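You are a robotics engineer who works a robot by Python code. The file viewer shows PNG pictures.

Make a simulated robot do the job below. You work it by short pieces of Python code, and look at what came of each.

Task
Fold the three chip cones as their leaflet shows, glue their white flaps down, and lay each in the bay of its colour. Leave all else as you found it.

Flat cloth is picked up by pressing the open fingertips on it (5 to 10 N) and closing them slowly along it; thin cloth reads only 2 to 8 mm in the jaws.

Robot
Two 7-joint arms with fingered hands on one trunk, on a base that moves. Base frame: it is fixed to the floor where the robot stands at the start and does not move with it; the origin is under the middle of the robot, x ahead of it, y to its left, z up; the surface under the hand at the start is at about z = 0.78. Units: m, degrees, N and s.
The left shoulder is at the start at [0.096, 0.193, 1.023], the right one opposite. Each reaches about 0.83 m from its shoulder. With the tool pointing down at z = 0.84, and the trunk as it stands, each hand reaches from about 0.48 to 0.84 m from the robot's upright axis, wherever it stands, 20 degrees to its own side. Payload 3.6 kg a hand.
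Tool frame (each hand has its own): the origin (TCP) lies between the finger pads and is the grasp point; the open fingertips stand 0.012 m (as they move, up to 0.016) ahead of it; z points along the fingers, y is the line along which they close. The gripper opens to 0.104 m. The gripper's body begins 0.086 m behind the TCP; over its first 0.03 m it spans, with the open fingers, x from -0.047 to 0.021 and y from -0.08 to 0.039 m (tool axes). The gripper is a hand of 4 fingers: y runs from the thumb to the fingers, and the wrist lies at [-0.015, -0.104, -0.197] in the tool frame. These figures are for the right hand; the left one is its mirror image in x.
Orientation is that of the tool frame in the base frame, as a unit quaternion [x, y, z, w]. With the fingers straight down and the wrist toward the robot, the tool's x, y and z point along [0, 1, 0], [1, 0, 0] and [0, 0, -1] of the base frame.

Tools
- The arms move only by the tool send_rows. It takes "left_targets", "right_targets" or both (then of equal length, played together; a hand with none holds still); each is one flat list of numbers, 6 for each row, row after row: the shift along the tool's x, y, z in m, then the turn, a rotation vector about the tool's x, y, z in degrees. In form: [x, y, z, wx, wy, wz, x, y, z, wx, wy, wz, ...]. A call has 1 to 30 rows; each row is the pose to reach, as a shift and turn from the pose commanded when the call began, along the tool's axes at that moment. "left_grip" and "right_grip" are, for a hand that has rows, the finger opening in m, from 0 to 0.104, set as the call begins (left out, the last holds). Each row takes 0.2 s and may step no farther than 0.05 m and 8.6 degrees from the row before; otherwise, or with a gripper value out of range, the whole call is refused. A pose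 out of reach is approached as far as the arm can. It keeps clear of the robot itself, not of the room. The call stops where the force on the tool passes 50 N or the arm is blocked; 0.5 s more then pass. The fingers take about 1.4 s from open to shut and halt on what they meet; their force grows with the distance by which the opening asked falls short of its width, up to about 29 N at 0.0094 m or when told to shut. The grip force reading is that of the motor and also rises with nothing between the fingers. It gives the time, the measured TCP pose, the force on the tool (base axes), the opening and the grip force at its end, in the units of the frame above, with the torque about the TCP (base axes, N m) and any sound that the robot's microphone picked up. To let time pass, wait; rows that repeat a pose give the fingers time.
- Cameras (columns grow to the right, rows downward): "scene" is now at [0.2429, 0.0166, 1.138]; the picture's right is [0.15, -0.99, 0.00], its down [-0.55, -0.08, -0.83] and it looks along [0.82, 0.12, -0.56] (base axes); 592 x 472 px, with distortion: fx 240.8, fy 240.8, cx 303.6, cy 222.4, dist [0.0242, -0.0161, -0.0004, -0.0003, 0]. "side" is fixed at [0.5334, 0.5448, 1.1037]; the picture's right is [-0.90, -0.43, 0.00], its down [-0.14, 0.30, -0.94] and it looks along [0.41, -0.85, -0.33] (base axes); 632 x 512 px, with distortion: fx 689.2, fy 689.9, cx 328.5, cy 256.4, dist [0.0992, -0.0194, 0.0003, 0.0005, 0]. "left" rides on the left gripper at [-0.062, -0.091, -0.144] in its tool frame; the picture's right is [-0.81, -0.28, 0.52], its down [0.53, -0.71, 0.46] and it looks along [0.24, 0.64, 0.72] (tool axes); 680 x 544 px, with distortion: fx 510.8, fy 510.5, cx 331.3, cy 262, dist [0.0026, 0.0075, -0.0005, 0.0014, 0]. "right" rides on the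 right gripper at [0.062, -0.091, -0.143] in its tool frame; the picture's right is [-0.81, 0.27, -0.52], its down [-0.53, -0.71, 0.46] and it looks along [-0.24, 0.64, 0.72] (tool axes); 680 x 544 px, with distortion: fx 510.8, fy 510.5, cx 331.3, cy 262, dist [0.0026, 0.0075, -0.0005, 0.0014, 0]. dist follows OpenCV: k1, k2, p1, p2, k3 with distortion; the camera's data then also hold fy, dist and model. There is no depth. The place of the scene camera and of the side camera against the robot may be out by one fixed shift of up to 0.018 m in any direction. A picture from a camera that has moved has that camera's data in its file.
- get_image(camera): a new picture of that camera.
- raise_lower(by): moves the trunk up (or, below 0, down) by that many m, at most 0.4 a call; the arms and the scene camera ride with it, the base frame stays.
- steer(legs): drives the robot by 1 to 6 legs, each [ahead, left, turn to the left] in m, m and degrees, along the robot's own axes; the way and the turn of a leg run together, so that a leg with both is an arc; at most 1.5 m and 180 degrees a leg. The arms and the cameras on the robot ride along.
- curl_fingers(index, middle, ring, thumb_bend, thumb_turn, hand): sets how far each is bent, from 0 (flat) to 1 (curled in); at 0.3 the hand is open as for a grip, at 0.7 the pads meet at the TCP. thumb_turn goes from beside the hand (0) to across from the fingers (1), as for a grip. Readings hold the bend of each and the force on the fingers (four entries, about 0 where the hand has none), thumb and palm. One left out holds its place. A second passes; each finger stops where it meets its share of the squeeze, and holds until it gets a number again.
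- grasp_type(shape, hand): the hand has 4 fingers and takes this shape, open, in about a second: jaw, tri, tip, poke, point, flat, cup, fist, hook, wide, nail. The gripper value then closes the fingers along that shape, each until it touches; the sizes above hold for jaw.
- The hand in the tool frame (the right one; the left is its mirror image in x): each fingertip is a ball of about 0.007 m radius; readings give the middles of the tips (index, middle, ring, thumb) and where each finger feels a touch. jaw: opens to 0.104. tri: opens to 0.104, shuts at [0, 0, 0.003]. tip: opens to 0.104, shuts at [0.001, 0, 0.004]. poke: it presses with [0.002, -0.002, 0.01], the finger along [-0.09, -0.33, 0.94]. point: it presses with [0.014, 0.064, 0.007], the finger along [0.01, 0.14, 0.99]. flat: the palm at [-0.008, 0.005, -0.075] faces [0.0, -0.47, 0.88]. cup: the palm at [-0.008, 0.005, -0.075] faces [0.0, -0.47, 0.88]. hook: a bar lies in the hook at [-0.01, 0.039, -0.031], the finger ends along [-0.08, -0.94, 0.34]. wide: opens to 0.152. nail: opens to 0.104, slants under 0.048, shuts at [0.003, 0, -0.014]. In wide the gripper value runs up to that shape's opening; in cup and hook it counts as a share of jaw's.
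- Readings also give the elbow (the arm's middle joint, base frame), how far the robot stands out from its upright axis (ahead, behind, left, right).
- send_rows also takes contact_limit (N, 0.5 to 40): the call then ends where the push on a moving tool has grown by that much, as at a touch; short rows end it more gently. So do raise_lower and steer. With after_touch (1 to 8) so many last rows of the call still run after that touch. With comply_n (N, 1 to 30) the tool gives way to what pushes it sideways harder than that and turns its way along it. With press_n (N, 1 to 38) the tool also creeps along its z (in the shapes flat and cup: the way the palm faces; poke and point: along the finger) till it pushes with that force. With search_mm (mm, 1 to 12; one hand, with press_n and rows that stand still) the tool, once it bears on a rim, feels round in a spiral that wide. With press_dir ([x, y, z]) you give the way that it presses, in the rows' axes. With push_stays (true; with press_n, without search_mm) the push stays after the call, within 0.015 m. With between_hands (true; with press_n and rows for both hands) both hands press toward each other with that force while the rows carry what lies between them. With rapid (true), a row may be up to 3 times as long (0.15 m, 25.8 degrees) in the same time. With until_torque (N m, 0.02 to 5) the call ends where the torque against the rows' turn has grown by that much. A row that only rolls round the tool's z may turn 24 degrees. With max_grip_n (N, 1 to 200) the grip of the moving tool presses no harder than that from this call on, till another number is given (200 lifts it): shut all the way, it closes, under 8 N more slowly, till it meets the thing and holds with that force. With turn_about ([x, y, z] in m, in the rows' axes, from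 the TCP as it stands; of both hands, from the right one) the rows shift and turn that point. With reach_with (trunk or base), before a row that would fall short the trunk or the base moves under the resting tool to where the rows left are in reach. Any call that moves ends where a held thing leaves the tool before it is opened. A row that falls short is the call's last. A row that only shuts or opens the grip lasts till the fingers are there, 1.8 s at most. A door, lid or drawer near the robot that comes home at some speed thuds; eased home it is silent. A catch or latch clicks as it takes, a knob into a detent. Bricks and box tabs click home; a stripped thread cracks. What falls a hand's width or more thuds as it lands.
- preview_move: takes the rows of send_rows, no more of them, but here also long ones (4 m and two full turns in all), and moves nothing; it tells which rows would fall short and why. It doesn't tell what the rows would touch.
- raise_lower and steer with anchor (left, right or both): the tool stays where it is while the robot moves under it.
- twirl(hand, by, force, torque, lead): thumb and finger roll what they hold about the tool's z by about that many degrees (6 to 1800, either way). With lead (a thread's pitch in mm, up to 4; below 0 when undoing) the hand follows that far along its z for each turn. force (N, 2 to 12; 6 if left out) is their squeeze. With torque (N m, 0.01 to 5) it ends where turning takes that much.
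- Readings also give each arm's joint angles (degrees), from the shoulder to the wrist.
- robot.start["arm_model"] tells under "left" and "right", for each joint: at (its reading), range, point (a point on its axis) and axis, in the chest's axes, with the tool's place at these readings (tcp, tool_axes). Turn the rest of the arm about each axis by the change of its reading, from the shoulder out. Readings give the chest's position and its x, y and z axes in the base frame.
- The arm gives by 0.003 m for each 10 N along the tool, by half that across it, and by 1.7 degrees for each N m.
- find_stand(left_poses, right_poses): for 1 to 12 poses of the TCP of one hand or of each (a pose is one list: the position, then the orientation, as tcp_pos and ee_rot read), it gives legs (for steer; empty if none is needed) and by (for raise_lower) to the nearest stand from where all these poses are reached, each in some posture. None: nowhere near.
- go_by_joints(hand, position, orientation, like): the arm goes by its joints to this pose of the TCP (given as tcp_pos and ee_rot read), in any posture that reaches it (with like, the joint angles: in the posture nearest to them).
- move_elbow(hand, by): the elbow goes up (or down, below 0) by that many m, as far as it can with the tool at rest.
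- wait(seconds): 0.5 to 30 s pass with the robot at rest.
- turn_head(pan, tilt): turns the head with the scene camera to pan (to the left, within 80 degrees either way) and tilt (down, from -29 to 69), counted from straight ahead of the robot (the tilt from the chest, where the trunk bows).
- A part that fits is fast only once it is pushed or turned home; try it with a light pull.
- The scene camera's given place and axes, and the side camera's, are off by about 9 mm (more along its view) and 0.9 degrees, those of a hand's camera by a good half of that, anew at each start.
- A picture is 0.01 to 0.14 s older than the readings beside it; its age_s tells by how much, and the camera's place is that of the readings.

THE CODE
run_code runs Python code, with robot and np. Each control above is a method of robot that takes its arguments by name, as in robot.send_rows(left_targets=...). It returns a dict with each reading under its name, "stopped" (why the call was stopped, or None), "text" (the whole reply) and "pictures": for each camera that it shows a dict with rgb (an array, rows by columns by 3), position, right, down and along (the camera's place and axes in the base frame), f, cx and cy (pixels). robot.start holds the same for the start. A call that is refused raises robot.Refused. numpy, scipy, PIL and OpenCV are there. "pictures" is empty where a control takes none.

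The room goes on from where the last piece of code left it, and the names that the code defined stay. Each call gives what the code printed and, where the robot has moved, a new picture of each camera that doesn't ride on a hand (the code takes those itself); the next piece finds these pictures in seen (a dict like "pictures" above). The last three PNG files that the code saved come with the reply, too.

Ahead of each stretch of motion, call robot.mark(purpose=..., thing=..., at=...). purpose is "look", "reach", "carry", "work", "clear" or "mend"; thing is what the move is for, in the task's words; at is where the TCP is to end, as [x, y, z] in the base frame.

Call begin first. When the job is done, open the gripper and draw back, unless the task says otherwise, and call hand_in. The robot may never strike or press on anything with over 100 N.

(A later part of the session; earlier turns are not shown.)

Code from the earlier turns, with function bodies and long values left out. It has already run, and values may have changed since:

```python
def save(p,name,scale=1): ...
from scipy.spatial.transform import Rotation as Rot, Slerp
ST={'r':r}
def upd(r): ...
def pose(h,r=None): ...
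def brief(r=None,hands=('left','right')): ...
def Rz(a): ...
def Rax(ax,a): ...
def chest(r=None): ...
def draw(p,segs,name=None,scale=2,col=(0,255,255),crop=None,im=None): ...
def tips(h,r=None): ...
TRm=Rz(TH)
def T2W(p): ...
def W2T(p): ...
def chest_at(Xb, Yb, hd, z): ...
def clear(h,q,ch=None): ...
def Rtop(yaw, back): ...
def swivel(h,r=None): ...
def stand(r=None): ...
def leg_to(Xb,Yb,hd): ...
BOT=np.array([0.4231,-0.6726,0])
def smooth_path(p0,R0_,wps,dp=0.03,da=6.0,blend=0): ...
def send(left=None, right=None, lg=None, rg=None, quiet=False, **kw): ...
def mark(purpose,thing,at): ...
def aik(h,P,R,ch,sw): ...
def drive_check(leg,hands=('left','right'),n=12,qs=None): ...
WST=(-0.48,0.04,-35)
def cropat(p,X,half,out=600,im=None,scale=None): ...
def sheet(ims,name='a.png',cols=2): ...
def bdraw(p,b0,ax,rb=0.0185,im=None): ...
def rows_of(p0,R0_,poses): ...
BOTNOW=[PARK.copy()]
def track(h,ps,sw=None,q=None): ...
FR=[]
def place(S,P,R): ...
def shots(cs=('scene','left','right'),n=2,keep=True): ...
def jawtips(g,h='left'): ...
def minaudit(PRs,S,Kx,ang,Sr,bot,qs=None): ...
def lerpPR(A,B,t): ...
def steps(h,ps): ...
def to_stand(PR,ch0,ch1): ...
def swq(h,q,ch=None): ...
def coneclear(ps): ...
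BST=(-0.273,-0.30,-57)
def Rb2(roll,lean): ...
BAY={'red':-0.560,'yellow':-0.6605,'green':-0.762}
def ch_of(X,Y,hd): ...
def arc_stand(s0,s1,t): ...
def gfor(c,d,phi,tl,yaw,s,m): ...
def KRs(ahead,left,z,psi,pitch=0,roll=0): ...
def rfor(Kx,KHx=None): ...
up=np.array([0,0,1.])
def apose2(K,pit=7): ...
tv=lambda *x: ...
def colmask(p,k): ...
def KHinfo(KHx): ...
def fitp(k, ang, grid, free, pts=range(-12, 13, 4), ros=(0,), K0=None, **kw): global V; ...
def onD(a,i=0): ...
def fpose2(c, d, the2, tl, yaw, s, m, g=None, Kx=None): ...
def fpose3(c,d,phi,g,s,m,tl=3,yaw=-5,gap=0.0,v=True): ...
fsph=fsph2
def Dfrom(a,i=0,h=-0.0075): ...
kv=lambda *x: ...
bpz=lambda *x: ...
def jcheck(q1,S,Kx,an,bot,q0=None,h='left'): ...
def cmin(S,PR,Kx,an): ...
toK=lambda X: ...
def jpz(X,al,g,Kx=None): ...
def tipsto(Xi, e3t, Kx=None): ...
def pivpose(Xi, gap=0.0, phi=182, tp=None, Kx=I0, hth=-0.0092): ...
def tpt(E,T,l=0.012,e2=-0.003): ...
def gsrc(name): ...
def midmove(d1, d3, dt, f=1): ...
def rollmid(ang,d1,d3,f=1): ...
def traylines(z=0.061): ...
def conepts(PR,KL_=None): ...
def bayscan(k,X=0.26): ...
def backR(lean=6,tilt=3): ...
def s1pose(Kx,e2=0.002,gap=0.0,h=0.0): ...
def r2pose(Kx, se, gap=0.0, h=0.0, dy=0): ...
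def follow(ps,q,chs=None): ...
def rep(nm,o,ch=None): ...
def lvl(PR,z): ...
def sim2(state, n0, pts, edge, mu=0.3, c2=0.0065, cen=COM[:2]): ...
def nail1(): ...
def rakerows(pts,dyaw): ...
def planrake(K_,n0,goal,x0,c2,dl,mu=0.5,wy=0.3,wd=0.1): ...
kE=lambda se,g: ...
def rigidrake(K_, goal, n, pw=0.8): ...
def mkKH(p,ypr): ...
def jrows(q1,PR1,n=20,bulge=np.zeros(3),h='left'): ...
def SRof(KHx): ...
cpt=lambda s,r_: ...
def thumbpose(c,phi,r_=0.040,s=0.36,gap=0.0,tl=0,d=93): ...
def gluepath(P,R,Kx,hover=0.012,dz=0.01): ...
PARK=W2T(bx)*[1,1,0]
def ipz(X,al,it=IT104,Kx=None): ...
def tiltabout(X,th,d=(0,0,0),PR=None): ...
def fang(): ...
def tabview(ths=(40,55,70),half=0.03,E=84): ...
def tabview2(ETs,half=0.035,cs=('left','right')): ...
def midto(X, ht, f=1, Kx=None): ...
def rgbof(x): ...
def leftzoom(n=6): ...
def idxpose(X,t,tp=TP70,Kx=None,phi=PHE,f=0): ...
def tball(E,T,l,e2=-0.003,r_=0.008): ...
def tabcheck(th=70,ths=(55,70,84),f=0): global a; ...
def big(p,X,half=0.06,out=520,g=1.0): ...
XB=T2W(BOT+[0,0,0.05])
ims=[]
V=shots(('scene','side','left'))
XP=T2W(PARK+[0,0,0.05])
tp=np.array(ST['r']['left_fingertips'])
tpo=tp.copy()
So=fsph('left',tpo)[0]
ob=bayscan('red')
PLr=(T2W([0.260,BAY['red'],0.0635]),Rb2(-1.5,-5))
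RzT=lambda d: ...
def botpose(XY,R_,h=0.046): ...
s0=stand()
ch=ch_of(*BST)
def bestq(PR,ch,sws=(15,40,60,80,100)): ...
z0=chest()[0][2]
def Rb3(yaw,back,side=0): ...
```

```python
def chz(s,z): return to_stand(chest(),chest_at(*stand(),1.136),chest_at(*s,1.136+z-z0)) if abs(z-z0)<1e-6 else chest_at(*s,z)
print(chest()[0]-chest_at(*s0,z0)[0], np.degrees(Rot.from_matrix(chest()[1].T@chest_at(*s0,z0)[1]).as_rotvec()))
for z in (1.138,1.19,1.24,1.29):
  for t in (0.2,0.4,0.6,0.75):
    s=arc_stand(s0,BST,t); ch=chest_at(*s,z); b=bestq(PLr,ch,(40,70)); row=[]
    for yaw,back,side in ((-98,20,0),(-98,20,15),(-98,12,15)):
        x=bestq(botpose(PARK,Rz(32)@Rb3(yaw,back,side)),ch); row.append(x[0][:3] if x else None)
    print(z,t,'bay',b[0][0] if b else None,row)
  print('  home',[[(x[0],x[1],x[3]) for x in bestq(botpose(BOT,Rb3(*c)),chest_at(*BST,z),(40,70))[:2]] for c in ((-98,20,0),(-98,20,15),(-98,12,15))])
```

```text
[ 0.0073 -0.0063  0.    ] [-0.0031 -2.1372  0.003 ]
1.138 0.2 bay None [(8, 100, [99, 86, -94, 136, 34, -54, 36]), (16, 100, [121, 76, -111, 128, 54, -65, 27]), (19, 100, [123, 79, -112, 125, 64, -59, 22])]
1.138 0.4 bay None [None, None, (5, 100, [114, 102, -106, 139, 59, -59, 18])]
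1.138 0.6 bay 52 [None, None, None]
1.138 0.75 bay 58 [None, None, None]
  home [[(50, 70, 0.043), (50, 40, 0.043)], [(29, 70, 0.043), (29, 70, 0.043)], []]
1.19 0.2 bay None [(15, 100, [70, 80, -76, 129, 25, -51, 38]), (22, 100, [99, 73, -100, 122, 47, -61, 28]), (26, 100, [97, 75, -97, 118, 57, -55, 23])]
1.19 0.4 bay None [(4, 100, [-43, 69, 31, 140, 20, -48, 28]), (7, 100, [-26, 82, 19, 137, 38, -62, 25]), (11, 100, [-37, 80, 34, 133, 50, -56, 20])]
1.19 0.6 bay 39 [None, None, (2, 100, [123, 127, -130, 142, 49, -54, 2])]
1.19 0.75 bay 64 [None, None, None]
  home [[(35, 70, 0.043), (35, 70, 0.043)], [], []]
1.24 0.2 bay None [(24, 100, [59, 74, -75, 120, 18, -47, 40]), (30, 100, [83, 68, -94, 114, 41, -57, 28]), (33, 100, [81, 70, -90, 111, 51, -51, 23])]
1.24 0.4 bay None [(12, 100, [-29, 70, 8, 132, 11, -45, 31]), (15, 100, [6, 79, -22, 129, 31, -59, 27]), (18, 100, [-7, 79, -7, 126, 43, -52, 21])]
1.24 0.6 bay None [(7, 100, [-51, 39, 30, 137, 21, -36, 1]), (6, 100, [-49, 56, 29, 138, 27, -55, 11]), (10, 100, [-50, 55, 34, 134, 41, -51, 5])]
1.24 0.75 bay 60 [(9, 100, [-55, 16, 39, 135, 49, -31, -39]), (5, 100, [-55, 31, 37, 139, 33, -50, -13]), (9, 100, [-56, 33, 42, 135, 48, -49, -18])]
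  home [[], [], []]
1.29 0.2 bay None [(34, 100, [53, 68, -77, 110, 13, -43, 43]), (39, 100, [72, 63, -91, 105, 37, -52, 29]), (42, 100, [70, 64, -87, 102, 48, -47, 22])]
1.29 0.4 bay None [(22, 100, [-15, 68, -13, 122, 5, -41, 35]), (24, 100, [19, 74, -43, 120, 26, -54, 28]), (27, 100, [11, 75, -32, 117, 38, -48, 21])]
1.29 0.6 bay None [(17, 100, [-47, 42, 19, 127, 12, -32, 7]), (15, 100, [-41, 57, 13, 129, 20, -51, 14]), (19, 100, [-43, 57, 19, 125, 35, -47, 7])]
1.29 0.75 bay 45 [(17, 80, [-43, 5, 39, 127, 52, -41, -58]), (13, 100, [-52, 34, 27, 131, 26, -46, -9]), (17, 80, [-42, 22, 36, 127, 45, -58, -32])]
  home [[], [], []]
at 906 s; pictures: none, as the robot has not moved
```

```python
G0=pose('left'); chW=chest(); M3=arc_stand(s0,BST,0.58); ch3=ch_of(*M3); print(M3)
SLo=fsph('left'); Sr=place(fsph('right')[0],*pose('right'))
for Pc,fr,Mw in (((0.26,-0.50,0.17),0.66,(0.04,-0.19,0.215)),((0.26,-0.46,0.17),0.66,(0.04,-0.19,0.215)),((0.26,-0.50,0.17),0.6,(0.05,-0.21,0.20))):
    CB=(T2W(Pc),Rb2(-10,-4)); CW=to_stand(CB,ch3,chW); M=(T2W(Mw),lerpPR(G0,CW,fr)[1]); psS=smooth_path(*G0,[M,CW],0.035,7.5,2); tl=track('left',psS); qc=tl[-1][0]
    ma=minaudit(psS,SLo[0],None,None,Sr,BOTNOW[0],[q for q,e in tl]); cc=coneclear(psS); dc=drive_check(leg_to(*M3),qs={'left':qc})
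    print(Pc,W2T(CW[0]).round(2),len(psS),qc.round(),'sw',swq('left',qc),round(max(e for q,e in tl),3),ma,cc,dc,steps('left',psS))
print(W2T(G0[0]),W2T(pose('right')[0]),drive_check(leg_to(*BST),hands=('right',)))
```

```text
[ -0.3465  -0.1481 -47.676 ]
(0.26, -0.5, 0.17) [ 0.18 -0.17  0.17] 13 [ 151.   39. -144.   79.  -24.   22.  131.] sw 129 0.0 {'table': 0.087, 'wall': 0.251, 'leaf': 0.219, 'tray': 0.312, 'bottle': 0.059, 'right': 0.106} {'table': 0.113, 'wall': 0.249, 'leaf': 0.184, 'tray': 0.288, 'leg': 0.165, 'bottle': 0.104} {'left': {'table': 0.233, 'wall': 0.172, 'leaf': 0.143, 'tray': 0.182, 'leg': 0.274, 'bottle': 0.142}, 'right': {'table': 0.176, 'wall': 0.633, 'leaf': 0.183, 'tray': 0.312, 'leg': 0.316, 'bottle': 0.353}} (np.float64(0.03), np.float64(7.1))
(0.26, -0.46, 0.17) [ 0.17 -0.13  0.17] 13 [ 155.   46. -145.   86.  -31.   22.  134.] sw 126 0.0 {'table': 0.087, 'wall': 0.26, 'leaf': 0.219, 'tray': 0.338, 'bottle': 0.059, 'right': 0.106} {'table': 0.113, 'wall': 0.258, 'leaf': 0.184, 'tray': 0.31, 'leg': 0.149, 'bottle': 0.068} {'left': {'table': 0.232, 'wall': 0.172, 'leaf': 0.154, 'tray': 0.198, 'leg': 0.27, 'bottle': 0.127}, 'right': {'table': 0.176, 'wall': 0.633, 'leaf': 0.183, 'tray': 0.312, 'leg': 0.316, 'bottle': 0.353}} (np.float64(0.031), np.float64(7.1))
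(0.26, -0.5, 0.17) [ 0.18 -0.17  0.17] 12 [ 151.   39. -144.   79.  -24.   22.  131.] sw 129 0.0 {'table': 0.084, 'wall': 0.251, 'leaf': 0.216, 'tray': 0.308, 'bottle': 0.051, 'right': 0.109} {'table': 0.113, 'wall': 0.249, 'leaf': 0.181, 'tray': 0.286, 'leg': 0.165, 'bottle': 0.104} {'left': {'table': 0.233, 'wall': 0.172, 'leaf': 0.143, 'tray': 0.182, 'leg': 0.274, 'bottle': 0.142}, 'right': {'table': 0.176, 'wall': 0.633, 'leaf': 0.183, 'tray': 0.312, 'leg': 0.316, 'bottle': 0.353}} (np.float64(0.028), np.float64(7.4))
[-0.0932 -0.2765  0.2241] [-0.2    -0.2696  0.1633] {'right': {'table': 0.152, 'wall': 0.619, 'leaf': 0.169, 'tray': 0.299, 'leg': 0.316, 'bottle': 0.353}}
at 906 s; pictures: none, as the robot has not moved
```

```python
print(gsrc('jrows')); q0=np.array(ST['r']['left_joint angles'])
CB=(T2W((0.26,-0.50,0.17)),Rb2(-10,-4)); CW=to_stand(CB,ch3,chW)
for sw in (30,45,60,75): print(sw,[(q.round().astype(int).tolist(),round(mg)) for q,mg in aik('left',*CW,chW,sw) if mg>0])
print(swivel('left'))
for fr in (0.5,0.6,0.7,0.8,0.9):
  for Mw in ((0.04,-0.19,0.215),(0.0,-0.22,0.22),(0.06,-0.23,0.22),(0.02,-0.16,0.23)):
    M=(T2W(Mw),lerpPR(G0,CW,fr)[1]); ps=smooth_path(*G0,[M,CW],0.035,7.5,2); tl=track('left',ps); print(fr,Mw,tl[-1][0].round().astype(int).tolist(),swq('left',tl[-1][0]),round(max(abs(tl[i+1][0]-tl[i][0]).max() for i in range(len(tl)-1))))
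```

```text
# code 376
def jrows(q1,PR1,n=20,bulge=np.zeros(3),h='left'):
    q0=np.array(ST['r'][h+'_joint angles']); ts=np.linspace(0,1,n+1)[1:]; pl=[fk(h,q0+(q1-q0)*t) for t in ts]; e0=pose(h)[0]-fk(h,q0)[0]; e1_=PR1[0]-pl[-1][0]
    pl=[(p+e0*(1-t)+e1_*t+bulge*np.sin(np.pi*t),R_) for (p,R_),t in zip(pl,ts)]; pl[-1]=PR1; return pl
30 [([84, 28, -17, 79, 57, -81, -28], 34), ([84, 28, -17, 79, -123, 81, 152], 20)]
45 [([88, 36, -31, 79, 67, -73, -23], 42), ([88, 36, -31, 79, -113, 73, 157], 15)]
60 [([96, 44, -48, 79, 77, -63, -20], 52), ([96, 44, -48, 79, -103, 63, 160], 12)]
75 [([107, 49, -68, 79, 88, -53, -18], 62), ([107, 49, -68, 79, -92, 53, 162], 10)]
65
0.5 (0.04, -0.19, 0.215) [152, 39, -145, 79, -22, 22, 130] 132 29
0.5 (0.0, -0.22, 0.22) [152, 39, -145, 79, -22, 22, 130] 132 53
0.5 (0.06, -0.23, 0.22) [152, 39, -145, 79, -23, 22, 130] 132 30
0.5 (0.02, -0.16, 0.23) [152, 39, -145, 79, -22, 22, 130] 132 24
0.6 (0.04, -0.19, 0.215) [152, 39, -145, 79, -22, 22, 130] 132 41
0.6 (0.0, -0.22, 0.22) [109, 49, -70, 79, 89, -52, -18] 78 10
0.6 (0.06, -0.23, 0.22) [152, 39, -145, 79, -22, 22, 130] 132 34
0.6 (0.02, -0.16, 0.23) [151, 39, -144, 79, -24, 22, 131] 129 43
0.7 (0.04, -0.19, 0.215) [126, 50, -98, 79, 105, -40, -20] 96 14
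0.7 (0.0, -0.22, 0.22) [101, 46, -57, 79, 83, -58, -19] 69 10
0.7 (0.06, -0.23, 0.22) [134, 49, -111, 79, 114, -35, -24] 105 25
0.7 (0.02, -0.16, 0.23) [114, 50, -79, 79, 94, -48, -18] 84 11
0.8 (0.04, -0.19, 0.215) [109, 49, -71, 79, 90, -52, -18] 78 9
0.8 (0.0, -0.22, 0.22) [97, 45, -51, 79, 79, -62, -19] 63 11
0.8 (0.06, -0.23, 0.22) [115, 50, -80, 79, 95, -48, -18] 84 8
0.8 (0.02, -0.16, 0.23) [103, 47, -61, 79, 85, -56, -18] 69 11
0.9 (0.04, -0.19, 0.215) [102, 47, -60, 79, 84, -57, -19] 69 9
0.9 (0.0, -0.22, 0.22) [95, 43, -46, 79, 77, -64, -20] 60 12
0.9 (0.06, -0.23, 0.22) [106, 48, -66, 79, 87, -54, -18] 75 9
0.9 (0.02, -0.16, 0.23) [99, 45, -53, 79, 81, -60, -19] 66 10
at 906 s; pictures: none, as the robot has not moved
```

```python
M=(T2W((0.02,-0.20,0.222)),lerpPR(G0,CW,0.82)[1]); psS=smooth_path(*G0,[M,CW],0.035,7.5,2); tl=track('left',psS); qc=tl[-1][0]
ma=minaudit(psS,SLo[0],None,None,Sr,BOTNOW[0],[q for q,e in tl]); cc=coneclear(psS); dc=drive_check(leg_to(*M3),qs={'left':qc})
print(len(psS),qc.round(),swq('left',qc),ma,cc,dc,steps('left',psS))
t=robot.preview_move(left_targets=rows_of(*pose('left'),psS))['text']; print(t[:100])
assert min(ma.values())>0.04 and min(cc.values())>0.04 and t.startswith('every') and steps('left',psS)[1]<8.5
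mark('carry','red chip cone',PLr[0])
r=send(left=psS); dc=drive_check(leg_to(*M3)); print(dc,swivel('left'))
if not r['stopped'] and min(dc['left'].values())>0.045 and r['left_joint angles'][5]<0:
    r=upd(robot.steer(legs=[leg_to(*M3)])); brief(); print(stand(),W2T(pose('left')[0]))
V=shots(('scene','left'))
draw(V['left'],traylines(),'a.png',scale=1.5)
```

```text
15 [101.  46. -57.  79.  82. -58. -19.] 66 {'table': 0.089, 'wall': 0.251, 'leaf': 0.219, 'tray': 0.312, 'bottle': 0.067, 'right': 0.101} {'table': 0.113, 'wall': 0.249, 'leaf': 0.184, 'tray': 0.288, 'leg': 0.165, 'bottle': 0.104} {'left': {'table': 0.232, 'wall': 0.172, 'leaf': 0.143, 'tray': 0.182, 'leg': 0.264, 'bottle': 0.117}, 'right': {'table': 0.176, 'wall': 0.633, 'leaf': 0.183, 'tray': 0.312, 'leg': 0.316, 'bottle': 0.353}} (np.float64(0.035), np.float64(7.1))
every row is in reach
left fingertips at the last pose, as now bent (base frame): [[0.816, -0.074, 0
t 909.9 stopped: None
  left p [0.825, -0.0454, 0.9476] q [0.993, -0.069, 0.026, 0.09] F [-0.3, 0.4, 0.5] open 0.0456 gf 5.9 ff [3.3, 1.9, 0.8, 0.1, 5.7, 0.0] J [99.1, 46.0, -54.4, 79.4, 81.5, -59.4, -18.7] elb [0.7801, 0.3628, 1.0553]
  > left joints allow a turn about the tool's z of: [60.0, -160.0]
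{'left': {'table': 0.226, 'wall': 0.173, 'leaf': 0.14, 'tray': 0.181, 'leg': 0.258, 'bottle': 0.111}, 'right': {'table': 0.176, 'wall': 0.632, 'leaf': 0.182, 'tray': 0.312, 'leg': 0.315, 'bottle': 0.352}} 65
t 911.9 stopped: None
  left p [0.78, -0.3737, 0.9477] q [0.98, -0.175, 0.016, 0.094] F [-1.1, -1.0, -0.4] open 0.0456 gf 5.6 ff [3.3, 1.9, 0.7, 0.0, 5.7, 0.0] J [99.0, 46.2, -54.4, 79.8, 81.3, -59.2, -18.4] elb [0.8232, 0.0376, 1.0521]
  right p [0.408, -0.2465, 0.9398] q [0.426, 0.243, 0.402, 0.773] F [-0.1, -0.2, 0.8] open 0.0228 gf 0.0 ff [0.0, 0.0, 0.0, 0.0, 0.0, 0.0] J [64.2, 42.4, -89.6, 94.1, 49.9, 101.3, -28.7] elb [0.0667, -0.1737, 0.9177]
[ -0.3436  -0.1475 -47.4   ] [ 0.2581 -0.4935  0.1687]
at 912 s; pictures: scene, side, a.png
```

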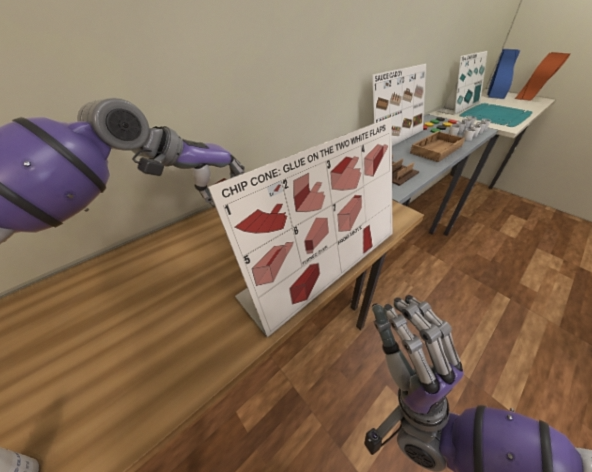

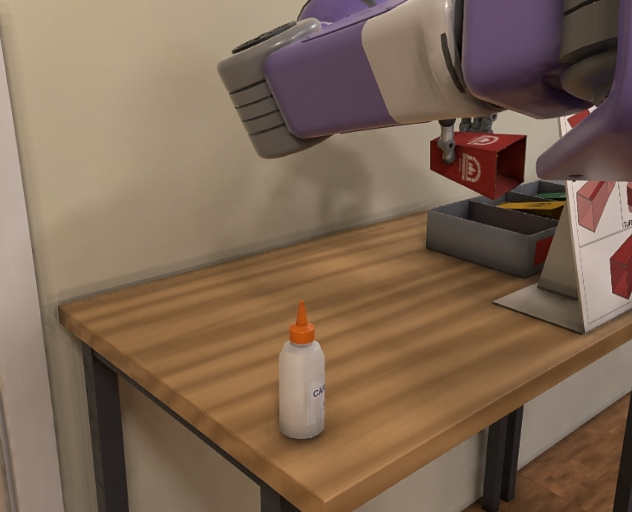

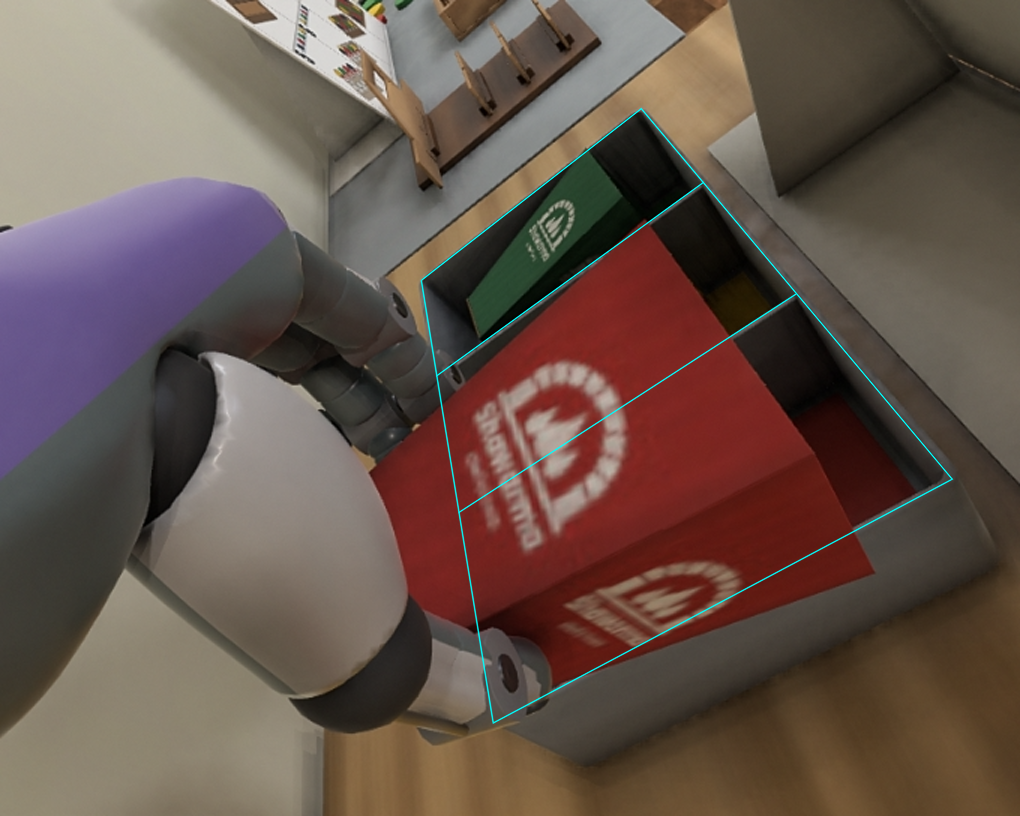

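```python
yb=BAY['red']-0.001; PLr=(T2W([0.260,yb,0.0635]),Rb2(-2.5,-5.5))
ps=smooth_path(*pose('left'),[(T2W([0.26,yb+0.018,0.140]),Rb2(-6,-5)),(T2W([0.260,yb+0.001,0.115]),Rb2(-3,-5)),(T2W([0.260,yb,0.080]),Rb2(-2.5,-5.5)),PLr],0.022,4,1)
tl=track('left',ps); print(len(ps),max(e for q,e in tl),tl[-1][0].round(),min(clear('left',q)['leaf'] for q,e in tl))
for PR in ps:
    cp=W2T(conepts(PR)); lo=cp[cp[:,2]<0.066]; print(W2T(PR[0]).round(3),cp[:,2].min().round(3),(lo[:,1].min().round(3),lo[:,1].max().round(3),lo[:,0].min().round(3),lo[:,0].max().round(3)) if len(lo) else '')
t=robot.preview_move(left_targets=rows_of(*pose('left'),ps))['text']; print(t[:100])
if t.startswith('every'):
    mark('carry','red chip cone',PLr[0])
    r=send(left=ps); print(W2T(pose('left')[0]))
    V=shots(('side','left')); draw(V['left'],traylines(),'a.png',scale=1.4)
```

```text
8 1.6629521822268107e-05 [ 99.  28. -61.  54.  76. -55. -27.] 0.058
[ 0.259 -0.51   0.159] 0.103 
[ 0.259 -0.526  0.15 ] 0.093 
[ 0.26  -0.541  0.139] 0.083 
[ 0.26  -0.552  0.128] 0.072 
[ 0.26  -0.558  0.114] 0.059 (np.float64(-0.592), np.float64(-0.526), np.float64(0.191), np.float64(0.191))
[ 0.26  -0.561  0.098] 0.043 (np.float64(-0.595), np.float64(-0.528), np.float64(0.191), np.float64(0.303))
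[ 0.26  -0.561  0.08 ] 0.026 (np.float64(-0.596), np.float64(-0.528), np.float64(0.191), np.float64(0.304))
[ 0.26  -0.561  0.064] 0.009 (np.float64(-0.596), np.float64(-0.528), np.float64(0.191), np.float64(0.304))
every row is in reach
left fingertips at the last pose, as now bent (base frame): [[0.742, -0.462, 0
t 914.0 stopped: None
  left p [0.7578, -0.4379, 0.8409] q [0.982, -0.181, 0.044, 0.027] F [-0.1, 0.0, -0.3] open 0.0456 gf 6.0 ff [3.2, 1.9, 0.7, 0.1, 5.7, 0.1] J [98.8, 27.3, -59.5, 54.0, 74.2, -55.5, -27.3] elb [0.7637, -0.0428, 1.0314]
  > left joints allow a turn about the tool's z of: [20.0, -110.0]
[ 0.2605 -0.5613  0.0619]
at 914 s; pictures: scene, side, a.png
```

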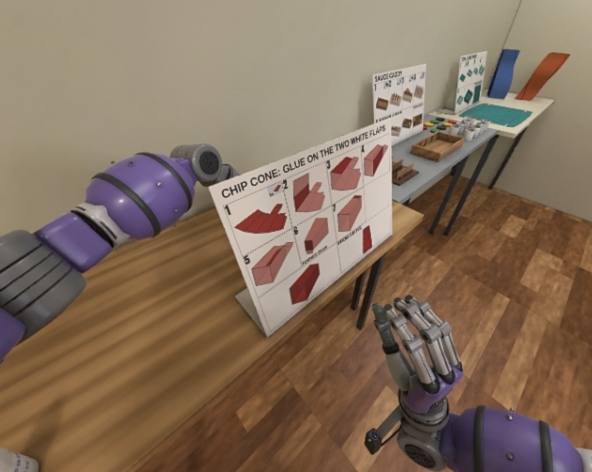

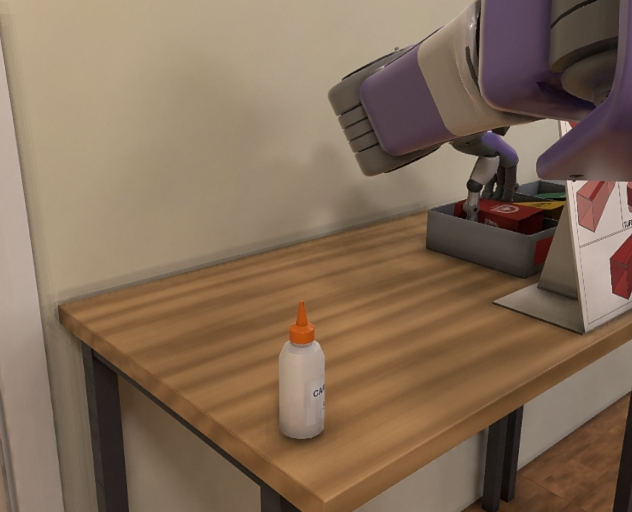

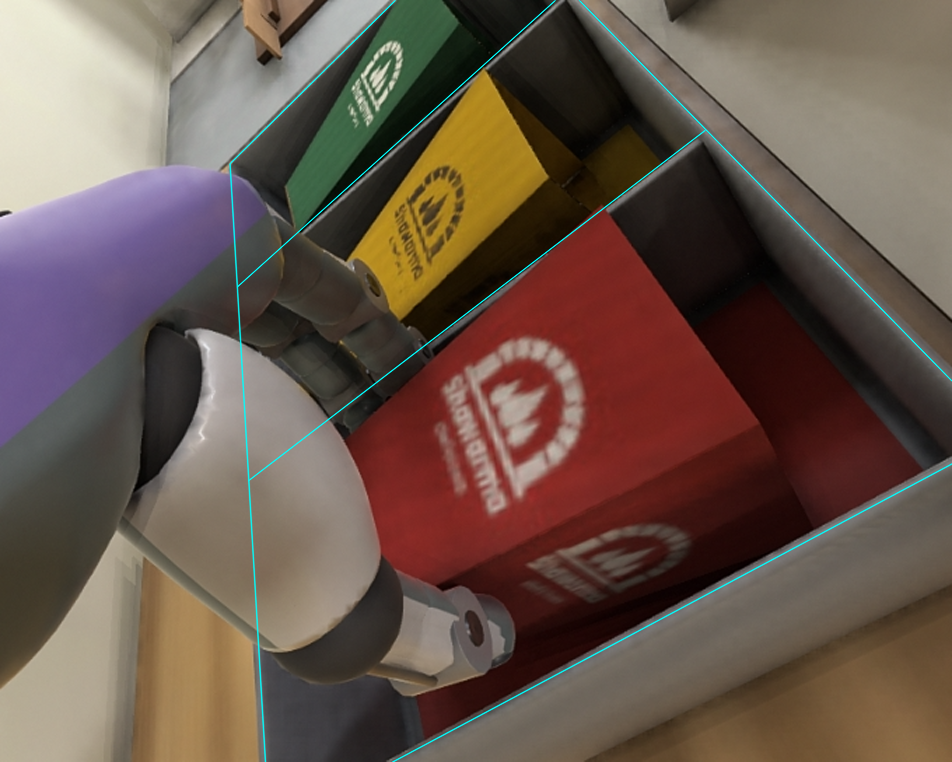

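```python
S66=fsph('left',jawtips(0.066))[0]; S38=fsph('left',jawtips(0.036))[0]
def botclear(S,PR,XY):
    X=W2T(place(S,*PR)[:,:3])-np.array([XY[0],XY[1],0]); rr=np.hypot(X[:,0],X[:,1])
    body=np.hypot(np.maximum(rr-0.019,0),np.maximum(X[:,2]-0.075,0))-S[:,3]; cap=np.hypot(np.maximum(rr-0.011,0),np.maximum(X[:,2]-0.098,0))-S[:,3]; tip=np.hypot(np.maximum(rr-0.003,0),np.maximum(X[:,2]-0.119,0))-S[:,3]
    return round(float(body.min()),4),round(float(cap.min()),4),round(float(tip.min()),4)
sN=stand()
for dpl,side in ((0,0),(-8,0),(-14,0),(-8,8),(-14,8)):
    Rp=Rz(dpl)@Rb3(-80,20,side); Rk=Rz(36)@Rp
    print(dpl,side,'bottle',botclear(S66,botpose(BOT,Rp),BOT),'home',[(x[0],x[1],x[2],x[3]) for x in bestq(botpose(BOT,Rp),ch_of(*BST),(45,70))[:1]],minaudit([botpose(BOT,Rp)],S66))
    for s in (WST,(-0.52,0.0,-38),(-0.50,-0.05,-40),(-0.54,-0.08,-40),(-0.56,-0.148,-42)):
        print('    ',s,[(x[0],x[1],x[2]) for x in bestq(botpose(PARK,Rk),ch_of(*s),(45,70))[:2]])
```

```text
Traceback (most recent call last):
  File "code482", line 9, in <module>
    print(dpl,side,'bottle',botclear(S66,botpose(BOT,Rp),BOT),'home',[(x[0],x[1],x[2],x[3]) for x in bestq(botpose(BOT,Rp),ch_of(*BST),(45,70))[:1]],minaudit([botpose(BOT,Rp)],S66))
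                                                                                                                                                     ~~~~~~~~^^^^^^^^^^^^^^^^^^^^^^^
TypeError: minaudit() missing 4 required positional arguments: 'Kx', 'ang', 'Sr', and 'bot'
at 914 s; pictures: none, as the robot has not moved
```

```python
for dpl,side in ((0,0),(-8,0),(-14,0),(-8,8),(-14,8)):
    Rp=Rz(dpl)@Rb3(-80,20,side); Rk=Rz(36)@Rp
    print(dpl,side,'bottle',botclear(S66,botpose(BOT,Rp),BOT),'home',[(x[0],x[1],x[2],x[3]) for x in bestq(botpose(BOT,Rp),ch_of(*BST),(45,70))[:1]],minaudit([botpose(BOT,Rp)],S66,None,None,None,None))
    for s in (WST,(-0.52,0.0,-38),(-0.50,-0.05,-40),(-0.54,-0.08,-40),(-0.56,-0.148,-42)):
        print('    ',s,[(x[0],x[1],x[2]) for x in bestq(botpose(PARK,Rk),ch_of(*s),(45,70))[:2]])
```

```text
0 0 bottle (0.0138, 0.0218, 0.0078) home [(64, 70, [89, 48, -55, 66, 57, -47, -15], 0.041)] {'table': 0.033, 'wall': 0.017, 'leaf': 0.142, 'tray': 0.055}
     (-0.48, 0.04, -35) [(20, 70, [67, 56, -49, 124, 22, -82, 39]), (20, 45, [49, 38, -22, 124, 14, -89, 18])]
     (-0.52, 0.0, -38) [(22, 70, [49, 62, -27, 122, 26, -74, 30]), (22, 45, [40, 42, -6, 122, 20, -83, 9])]
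     (-0.5, -0.05, -40) [(14, 70, [19, 62, 3, 130, 27, -72, 26]), (14, 45, [23, 41, 12, 130, 23, -82, 4])]
     (-0.54, -0.08, -40) [(22, 70, [15, 62, 11, 122, 33, -66, 17]), (22, 45, [24, 42, 18, 122, 29, -77, -3])]
     (-0.56, -0.148, -42) [(26, 70, [-4, 57, 35, 118, 43, -59, 2]), (26, 45, [14, 40, 35, 118, 38, -73, -16])]
-8 0 bottle (0.0138, 0.0218, 0.0078) home [(61, 70, [90, 48, -54, 63, 68, -46, -30], 0.042)] {'table': 0.033, 'wall': 0.022, 'leaf': 0.156, 'tray': 0.061}
     (-0.48, 0.04, -35) [(20, 70, [63, 58, -44, 124, 26, -75, 31]), (20, 45, [46, 39, -18, 124, 19, -83, 9])]
     (-0.52, 0.0, -38) [(23, 70, [44, 62, -21, 121, 31, -68, 21]), (23, 45, [37, 42, -2, 121, 26, -78, 0])]
     (-0.5, -0.05, -40) [(15, 70, [14, 61, 9, 129, 33, -65, 15]), (15, 45, [21, 40, 16, 129, 30, -78, -6])]
     (-0.54, -0.08, -40) [(23, 70, [12, 62, 16, 121, 40, -60, 6]), (23, 45, [22, 42, 21, 121, 37, -74, -13])]
     (-0.56, -0.148, -42) [(29, 70, [-5, 57, 38, 115, 52, -55, -11]), (29, 45, [13, 40, 38, 115, 47, -72, -26])]
-14 0 bottle (0.0138, 0.0218, 0.0078) home [(58, 70, [90, 48, -54, 60, 76, -46, -42], 0.043)] {'table': 0.033, 'wall': 0.027, 'leaf': 0.168, 'tray': 0.061}
     (-0.48, 0.04, -35) [(20, 70, [60, 59, -40, 124, 29, -70, 24]), (20, 45, [45, 40, -15, 124, 24, -80, 3])]
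     (-0.52, 0.0, -38) [(24, 70, [41, 63, -17, 120, 36, -63, 13]), (24, 45, [36, 42, 1, 120, 32, -76, -7])]
     (-0.5, -0.05, -40) [(17, 70, [11, 61, 13, 127, 39, -61, 6]), (17, 45, [20, 40, 18, 127, 36, -76, -13])]
     (-0.54, -0.08, -40) [(25, 70, [10, 61, 19, 119, 47, -57, -4]), (25, 45, [21, 42, 23, 119, 43, -73, -21])]
     (-0.56, -0.148, -42) [(31, 70, [-6, 56, 39, 113, 59, -53, -21]), (31, 45, [13, 41, 39, 113, 53, -71, -34])]
-8 8 bottle (0.0136, 0.0186, 0.0068) home [(56, 70, [95, 44, -58, 58, 64, -53, -30], 0.044)] {'table': 0.03, 'wall': 0.023, 'leaf': 0.155, 'tray': 0.061}
     (-0.48, 0.04, -35) [(24, 70, [72, 55, -50, 120, 32, -82, 27]), (23, 45, [54, 38, -23, 120, 22, -92, 7])]
     (-0.52, 0.0, -38) [(26, 70, [56, 62, -31, 118, 36, -76, 18]), (26, 45, [45, 42, -8, 118, 27, -88, -1])]
     (-0.5, -0.05, -40) [(18, 70, [26, 64, -1, 126, 37, -75, 14]), (18, 45, [29, 43, 10, 126, 30, -87, -6])]
     (-0.54, -0.08, -40) [(26, 70, [23, 64, 6, 118, 42, -70, 5]), (26, 45, [29, 44, 15, 118, 35, -83, -13])]
     (-0.56, -0.148, -42) [(30, 70, [1, 61, 32, 114, 50, -64, -9]), (30, 45, [19, 43, 33, 114, 42, -80, -25])]
-14 8 bottle (0.0136, 0.0186, 0.0068) home [(54, 70, [95, 44, -58, 56, 70, -53, -40], 0.046)] {'table': 0.03, 'wall': 0.027, 'leaf': 0.165, 'tray': 0.057}
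     (-0.48, 0.04, -35) [(24, 70, [70, 56, -48, 120, 35, -78, 21]), (24, 45, [52, 39, -21, 120, 26, -89, 1])]
     (-0.52, 0.0, -38) [(26, 70, [53, 62, -28, 118, 39, -72, 11]), (26, 45, [44, 43, -6, 118, 31, -85, -7])]
     (-0.5, -0.05, -40) [(18, 70, [23, 64, 3, 126, 41, -71, 6]), (18, 45, [27, 43, 12, 126, 34, -85, -12])]
     (-0.54, -0.08, -40) [(26, 70, [20, 64, 9, 118, 47, -66, -3]), (26, 45, [28, 44, 17, 118, 39, -82, -20])]
     (-0.56, -0.148, -42) [(31, 70, [0, 60, 34, 113, 55, -62, -18]), (31, 45, [18, 44, 34, 113, 47, -79, -32])]
at 914 s; pictures: none, as the robot has not moved
```

```python
P,R=pose('left'); U=(T2W([0.255,-0.545,0.165]),Rb2(-8,0))
w=[(P,R),(P,R),(P+[0,0,0.004],R)]+smooth_path(P+[0,0,0.004],R,[(P+[0,0,0.035],R),U],0.02,4,1)
tl=track('left',w); print(tl[-1],minaudit(w[4:],So,None,None,None,BOTNOW[0],[q for q,e in tl[4:]]))
mark('clear','red chip cone',U[0])
r=send(left=w,lg=0.055)
if r['stopped']: r=send(left=w[2:])
V=shots(('side','left')); save(V['left'],'a.png') if False else None
sheet([big(V['left'],T2W([0.255,-0.66,0.03]),0.17,900,1.5),big(V['side'],T2W([0.255,-0.62,0.05]),0.15,900,1.3)],'a.png',cols=2)
```

```text
(array([103.5098,  33.831 , -53.9798,  63.1665,  81.4131, -63.5614, -23.3827]), np.float64(3.620087912190511e-06)) {'table': 0.085, 'wall': 0.155, 'leaf': 0.086, 'tray': 0.023, 'bottle': 0.137}
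t 917.0 stopped: None
  left p [0.759, -0.4198, 0.9446] q [0.981, -0.182, -0.012, 0.072] F [1.1, 0.2, -0.4] open 0.0554 gf 0.1 ff [0.0, 0.0, 0.2, 0.0, 0.0, 0.0] J [103.5, 34.4, -54.5, 63.8, 81.7, -62.8, -23.1] elb [0.7896, -0.025, 1.0608]
  > left joints allow a turn about the tool's z of: [30.0, -130.0]
at 917 s; pictures: scene, side, a.png
```

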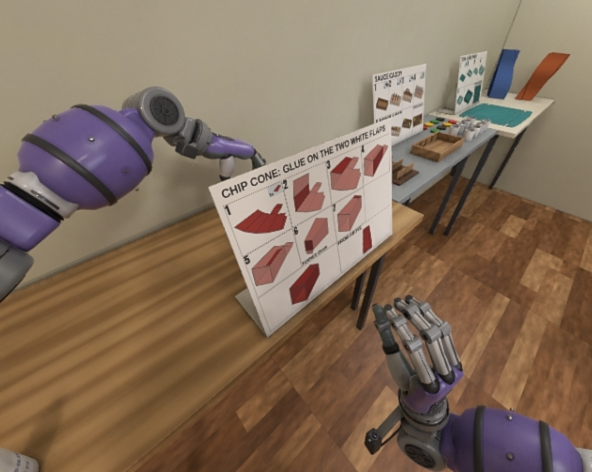

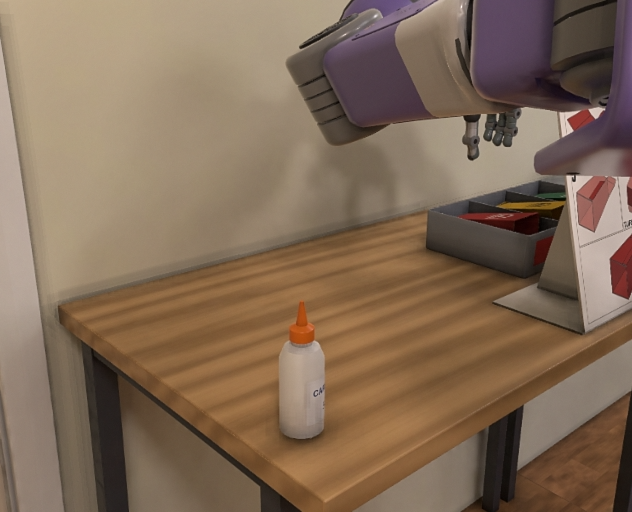

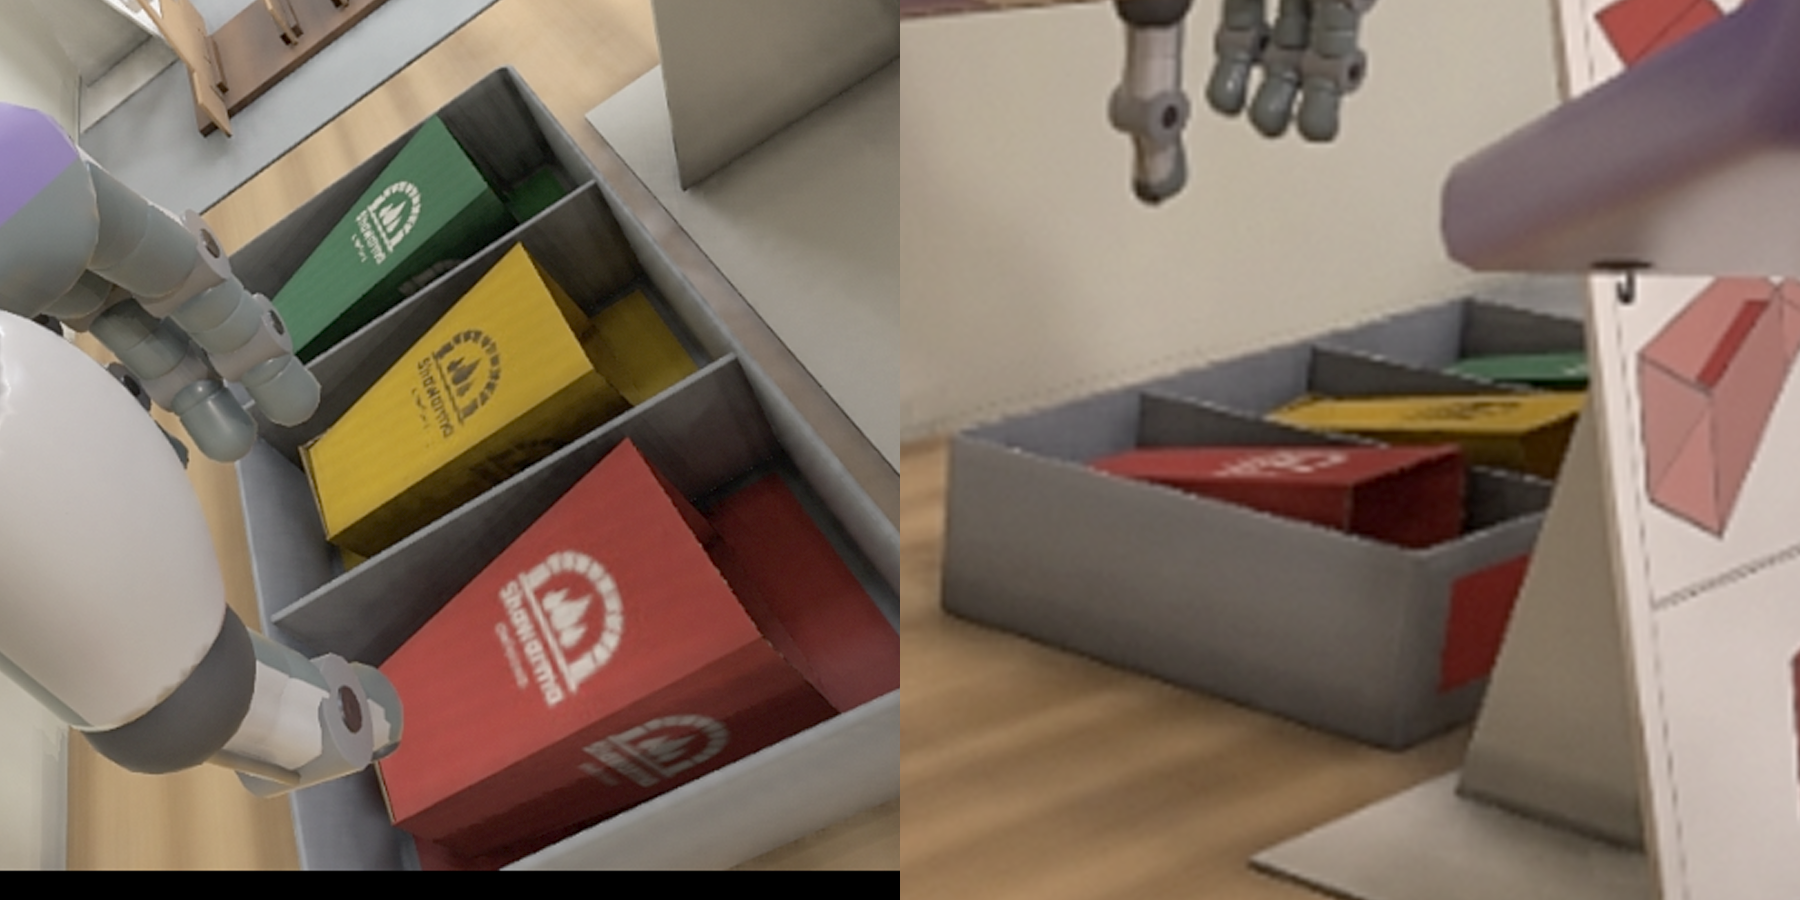

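```python
Rp=Rz(-14)@Rtop(-80,20); Rk=Rz(38)@Rp; PK=botpose(PARK,Rk); chW2=ch_of(*WST)
dc=drive_check(leg_to(*WST)); print(dc)
Gn=to_stand(pose('left'),chest(),chW2); print(W2T(Gn[0]))
q0=np.array(ST['r']['left_joint angles']); PA=(PK[0]+up*0.125,Rk)
ps=smooth_path(*Gn,[(0.5*(Gn[0]+PA[0])+up*0.012,lerpPR(Gn,PA,0.55)[1]),PA,(PK[0]+up*0.05,Rk),PK],0.03,7,1)
o=follow(ps,q0,chW2); rep('pick',o,chW2); print(len(ps),[botclear(S66,x,PARK) for x in ps])
assert min(dc['left'].values())>0.05 and min(dc['right'].values())>0.05
mark('reach','glue bottle',PK[0])
r=upd(robot.steer(legs=[leg_to(*WST)])); brief(); print(stand(),W2T(pose('left')[0]))
V=shots(('scene','side','left')); sheet([bdraw(big(V[c],T2W(PARK+[0,0,0.06]),0.08,600,1.2),T2W(PARK),np.array([0,0,1.])) for c in ('scene','side')],'a.png',cols=2)
```

```text
{'left': {'table': 0.23, 'wall': 0.159, 'leaf': 0.139, 'tray': 0.169, 'leg': 0.262, 'bottle': 0.113}, 'right': {'table': 0.171, 'wall': 0.627, 'leaf': 0.177, 'tray': 0.307, 'leg': 0.31, 'bottle': 0.347}}
[ 0.1897 -0.2183  0.1656]
pick [82, 66, -68, 124, 29, -65, 38] sw 84 err 0.0001 leaf/wall 0.261 bottle 0.001
13 [(0.1374, 0.1327, 0.1322), (0.1203, 0.1124, 0.1098), (0.1067, 0.0948, 0.0887), (0.0965, 0.0802, 0.0697), (0.0891, 0.0687, 0.053), (0.0861, 0.0631, 0.0426), (0.0844, 0.0615, 0.042), (0.0782, 0.0581, 0.0435), (0.0611, 0.044, 0.0355), (0.0381, 0.0266, 0.0298), (0.0188, 0.0218, 0.0298), (0.0138, 0.0218, 0.029), (0.0138, 0.0218, 0.0078)]
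t 919.1 stopped: None
  left p [0.8111, -0.0929, 0.9452] q [0.994, -0.077, -0.003, 0.072] F [1.0, 0.5, -0.4] open 0.0554 gf 0.0 ff [0.0, 0.0, 0.0, 0.0, 0.0, 0.0] J [103.4, 34.4, -54.6, 64.0, 81.6, -62.9, -23.0] elb [0.7606, 0.3032, 1.0619]
  right p [0.4331, 0.0025, 0.9413] q [0.397, 0.287, 0.481, 0.727] F [-0.1, 0.6, 0.4] open 0.0228 gf 0.2 ff [0.0, 0.1, 0.0, 0.0, 0.1, 0.0] J [64.2, 42.3, -89.6, 94.0, 49.9, 101.3, -28.7] elb [0.0836, 0.0032, 0.9162]
[ -0.4811   0.0414 -34.9   ] [ 0.1861 -0.2203  0.1662]
at 919 s; pictures: scene, side, a.png
```

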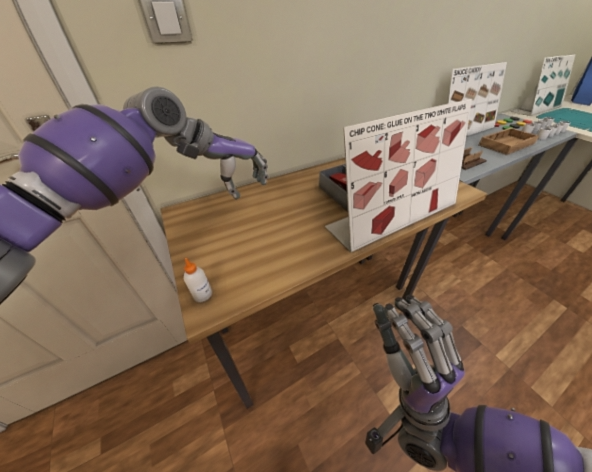

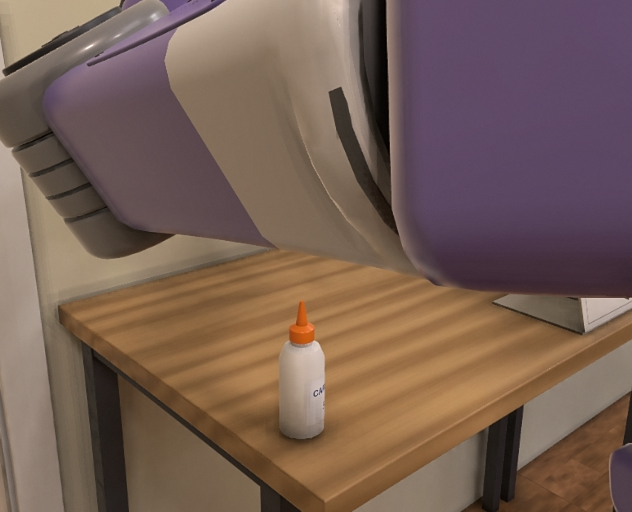

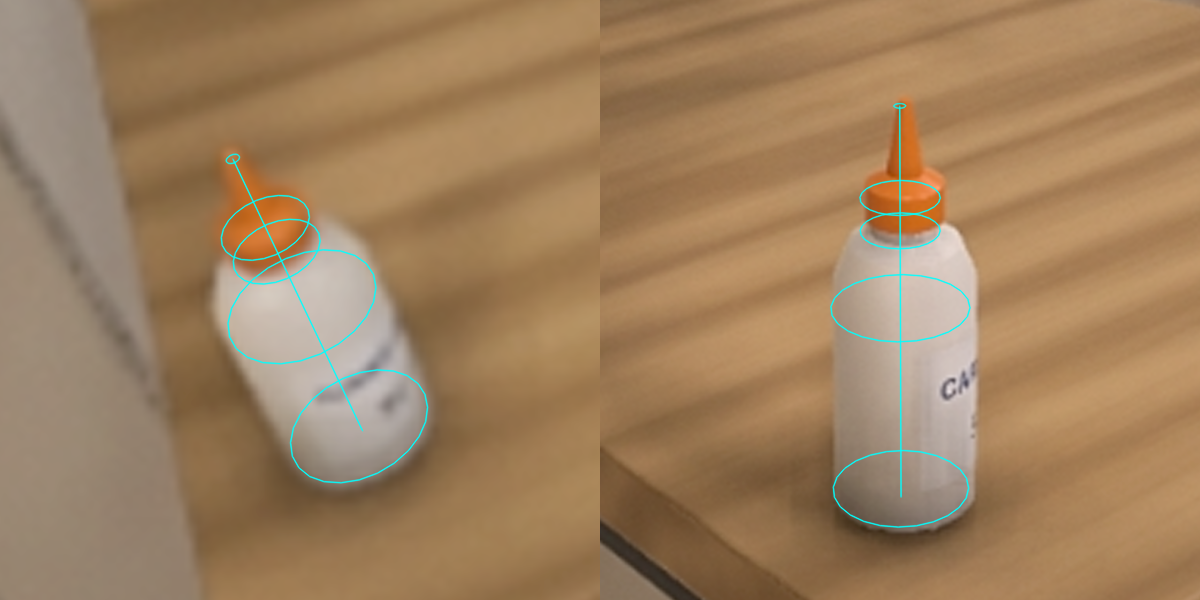

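```python
Gn=pose('left'); PKc=PARK+np.array([0.0,-0.001,0]); PK=botpose(PKc,Rk); PA=(PK[0]+up*0.125,Rk)
ps=smooth_path(*Gn,[(0.5*(Gn[0]+PA[0])+up*0.012,lerpPR(Gn,PA,0.55)[1]),PA,(PK[0]+up*0.05,Rk),(PK[0]+up*0.015,Rk),PK],0.03,7,1)
t=robot.preview_move(left_targets=rows_of(*pose('left'),ps))['text']; print(t[:100],len(ps),steps('left',ps),min(min(botclear(S66,x,PARK)) for x in ps))
assert t.startswith('every')
r=send(left=ps,lg=0.066); print(r['left_fingertips'],W2T(tips('left'))-PARK)
V=shots(('scene','side','left')); sheet([bdraw(big(V[c],T2W(PARK+[0,0,0.06]),0.08,560,1.2),T2W(PARK),np.array([0,0,1.])) for c in ('scene','side','left')],'a.png',cols=3)
```

```text
every row is in reach
left fingertips at the last pose, as now bent (base frame): [[0.78, 0.069, 0.8 14 (np.float64(0.025), np.float64(4.2)) 0.0078
t 922.2 stopped: None
  left p [0.7767, 0.1046, 0.828] q [0.979, 0.111, 0.173, 0.01] F [0.3, -0.3, -1.1] open 0.0664 gf 0.1 ff [0.0, 0.0, 0.0, 0.1, 0.0, 0.0] J [79.2, 65.1, -64.8, 123.4, 29.2, -65.4, 37.0] elb [0.7803, 0.4813, 1.0335]
  > left joints allow a turn about the tool's z of: [220.0, -60.0]
[[-0.0059, 0.0399, 0.004], [0.0113, 0.0399, 0.0036], [0.0275, 0.0406, 0.0004], [0.0, -0.0411, 0.0035]] [[ 0.0181 -0.0364  0.0456]
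 [ 0.0313 -0.0272  0.0517]
 [ 0.0433 -0.0196  0.0602]
 [-0.022   0.0342  0.0433]]
at 922 s; pictures: scene, side, a.png
```

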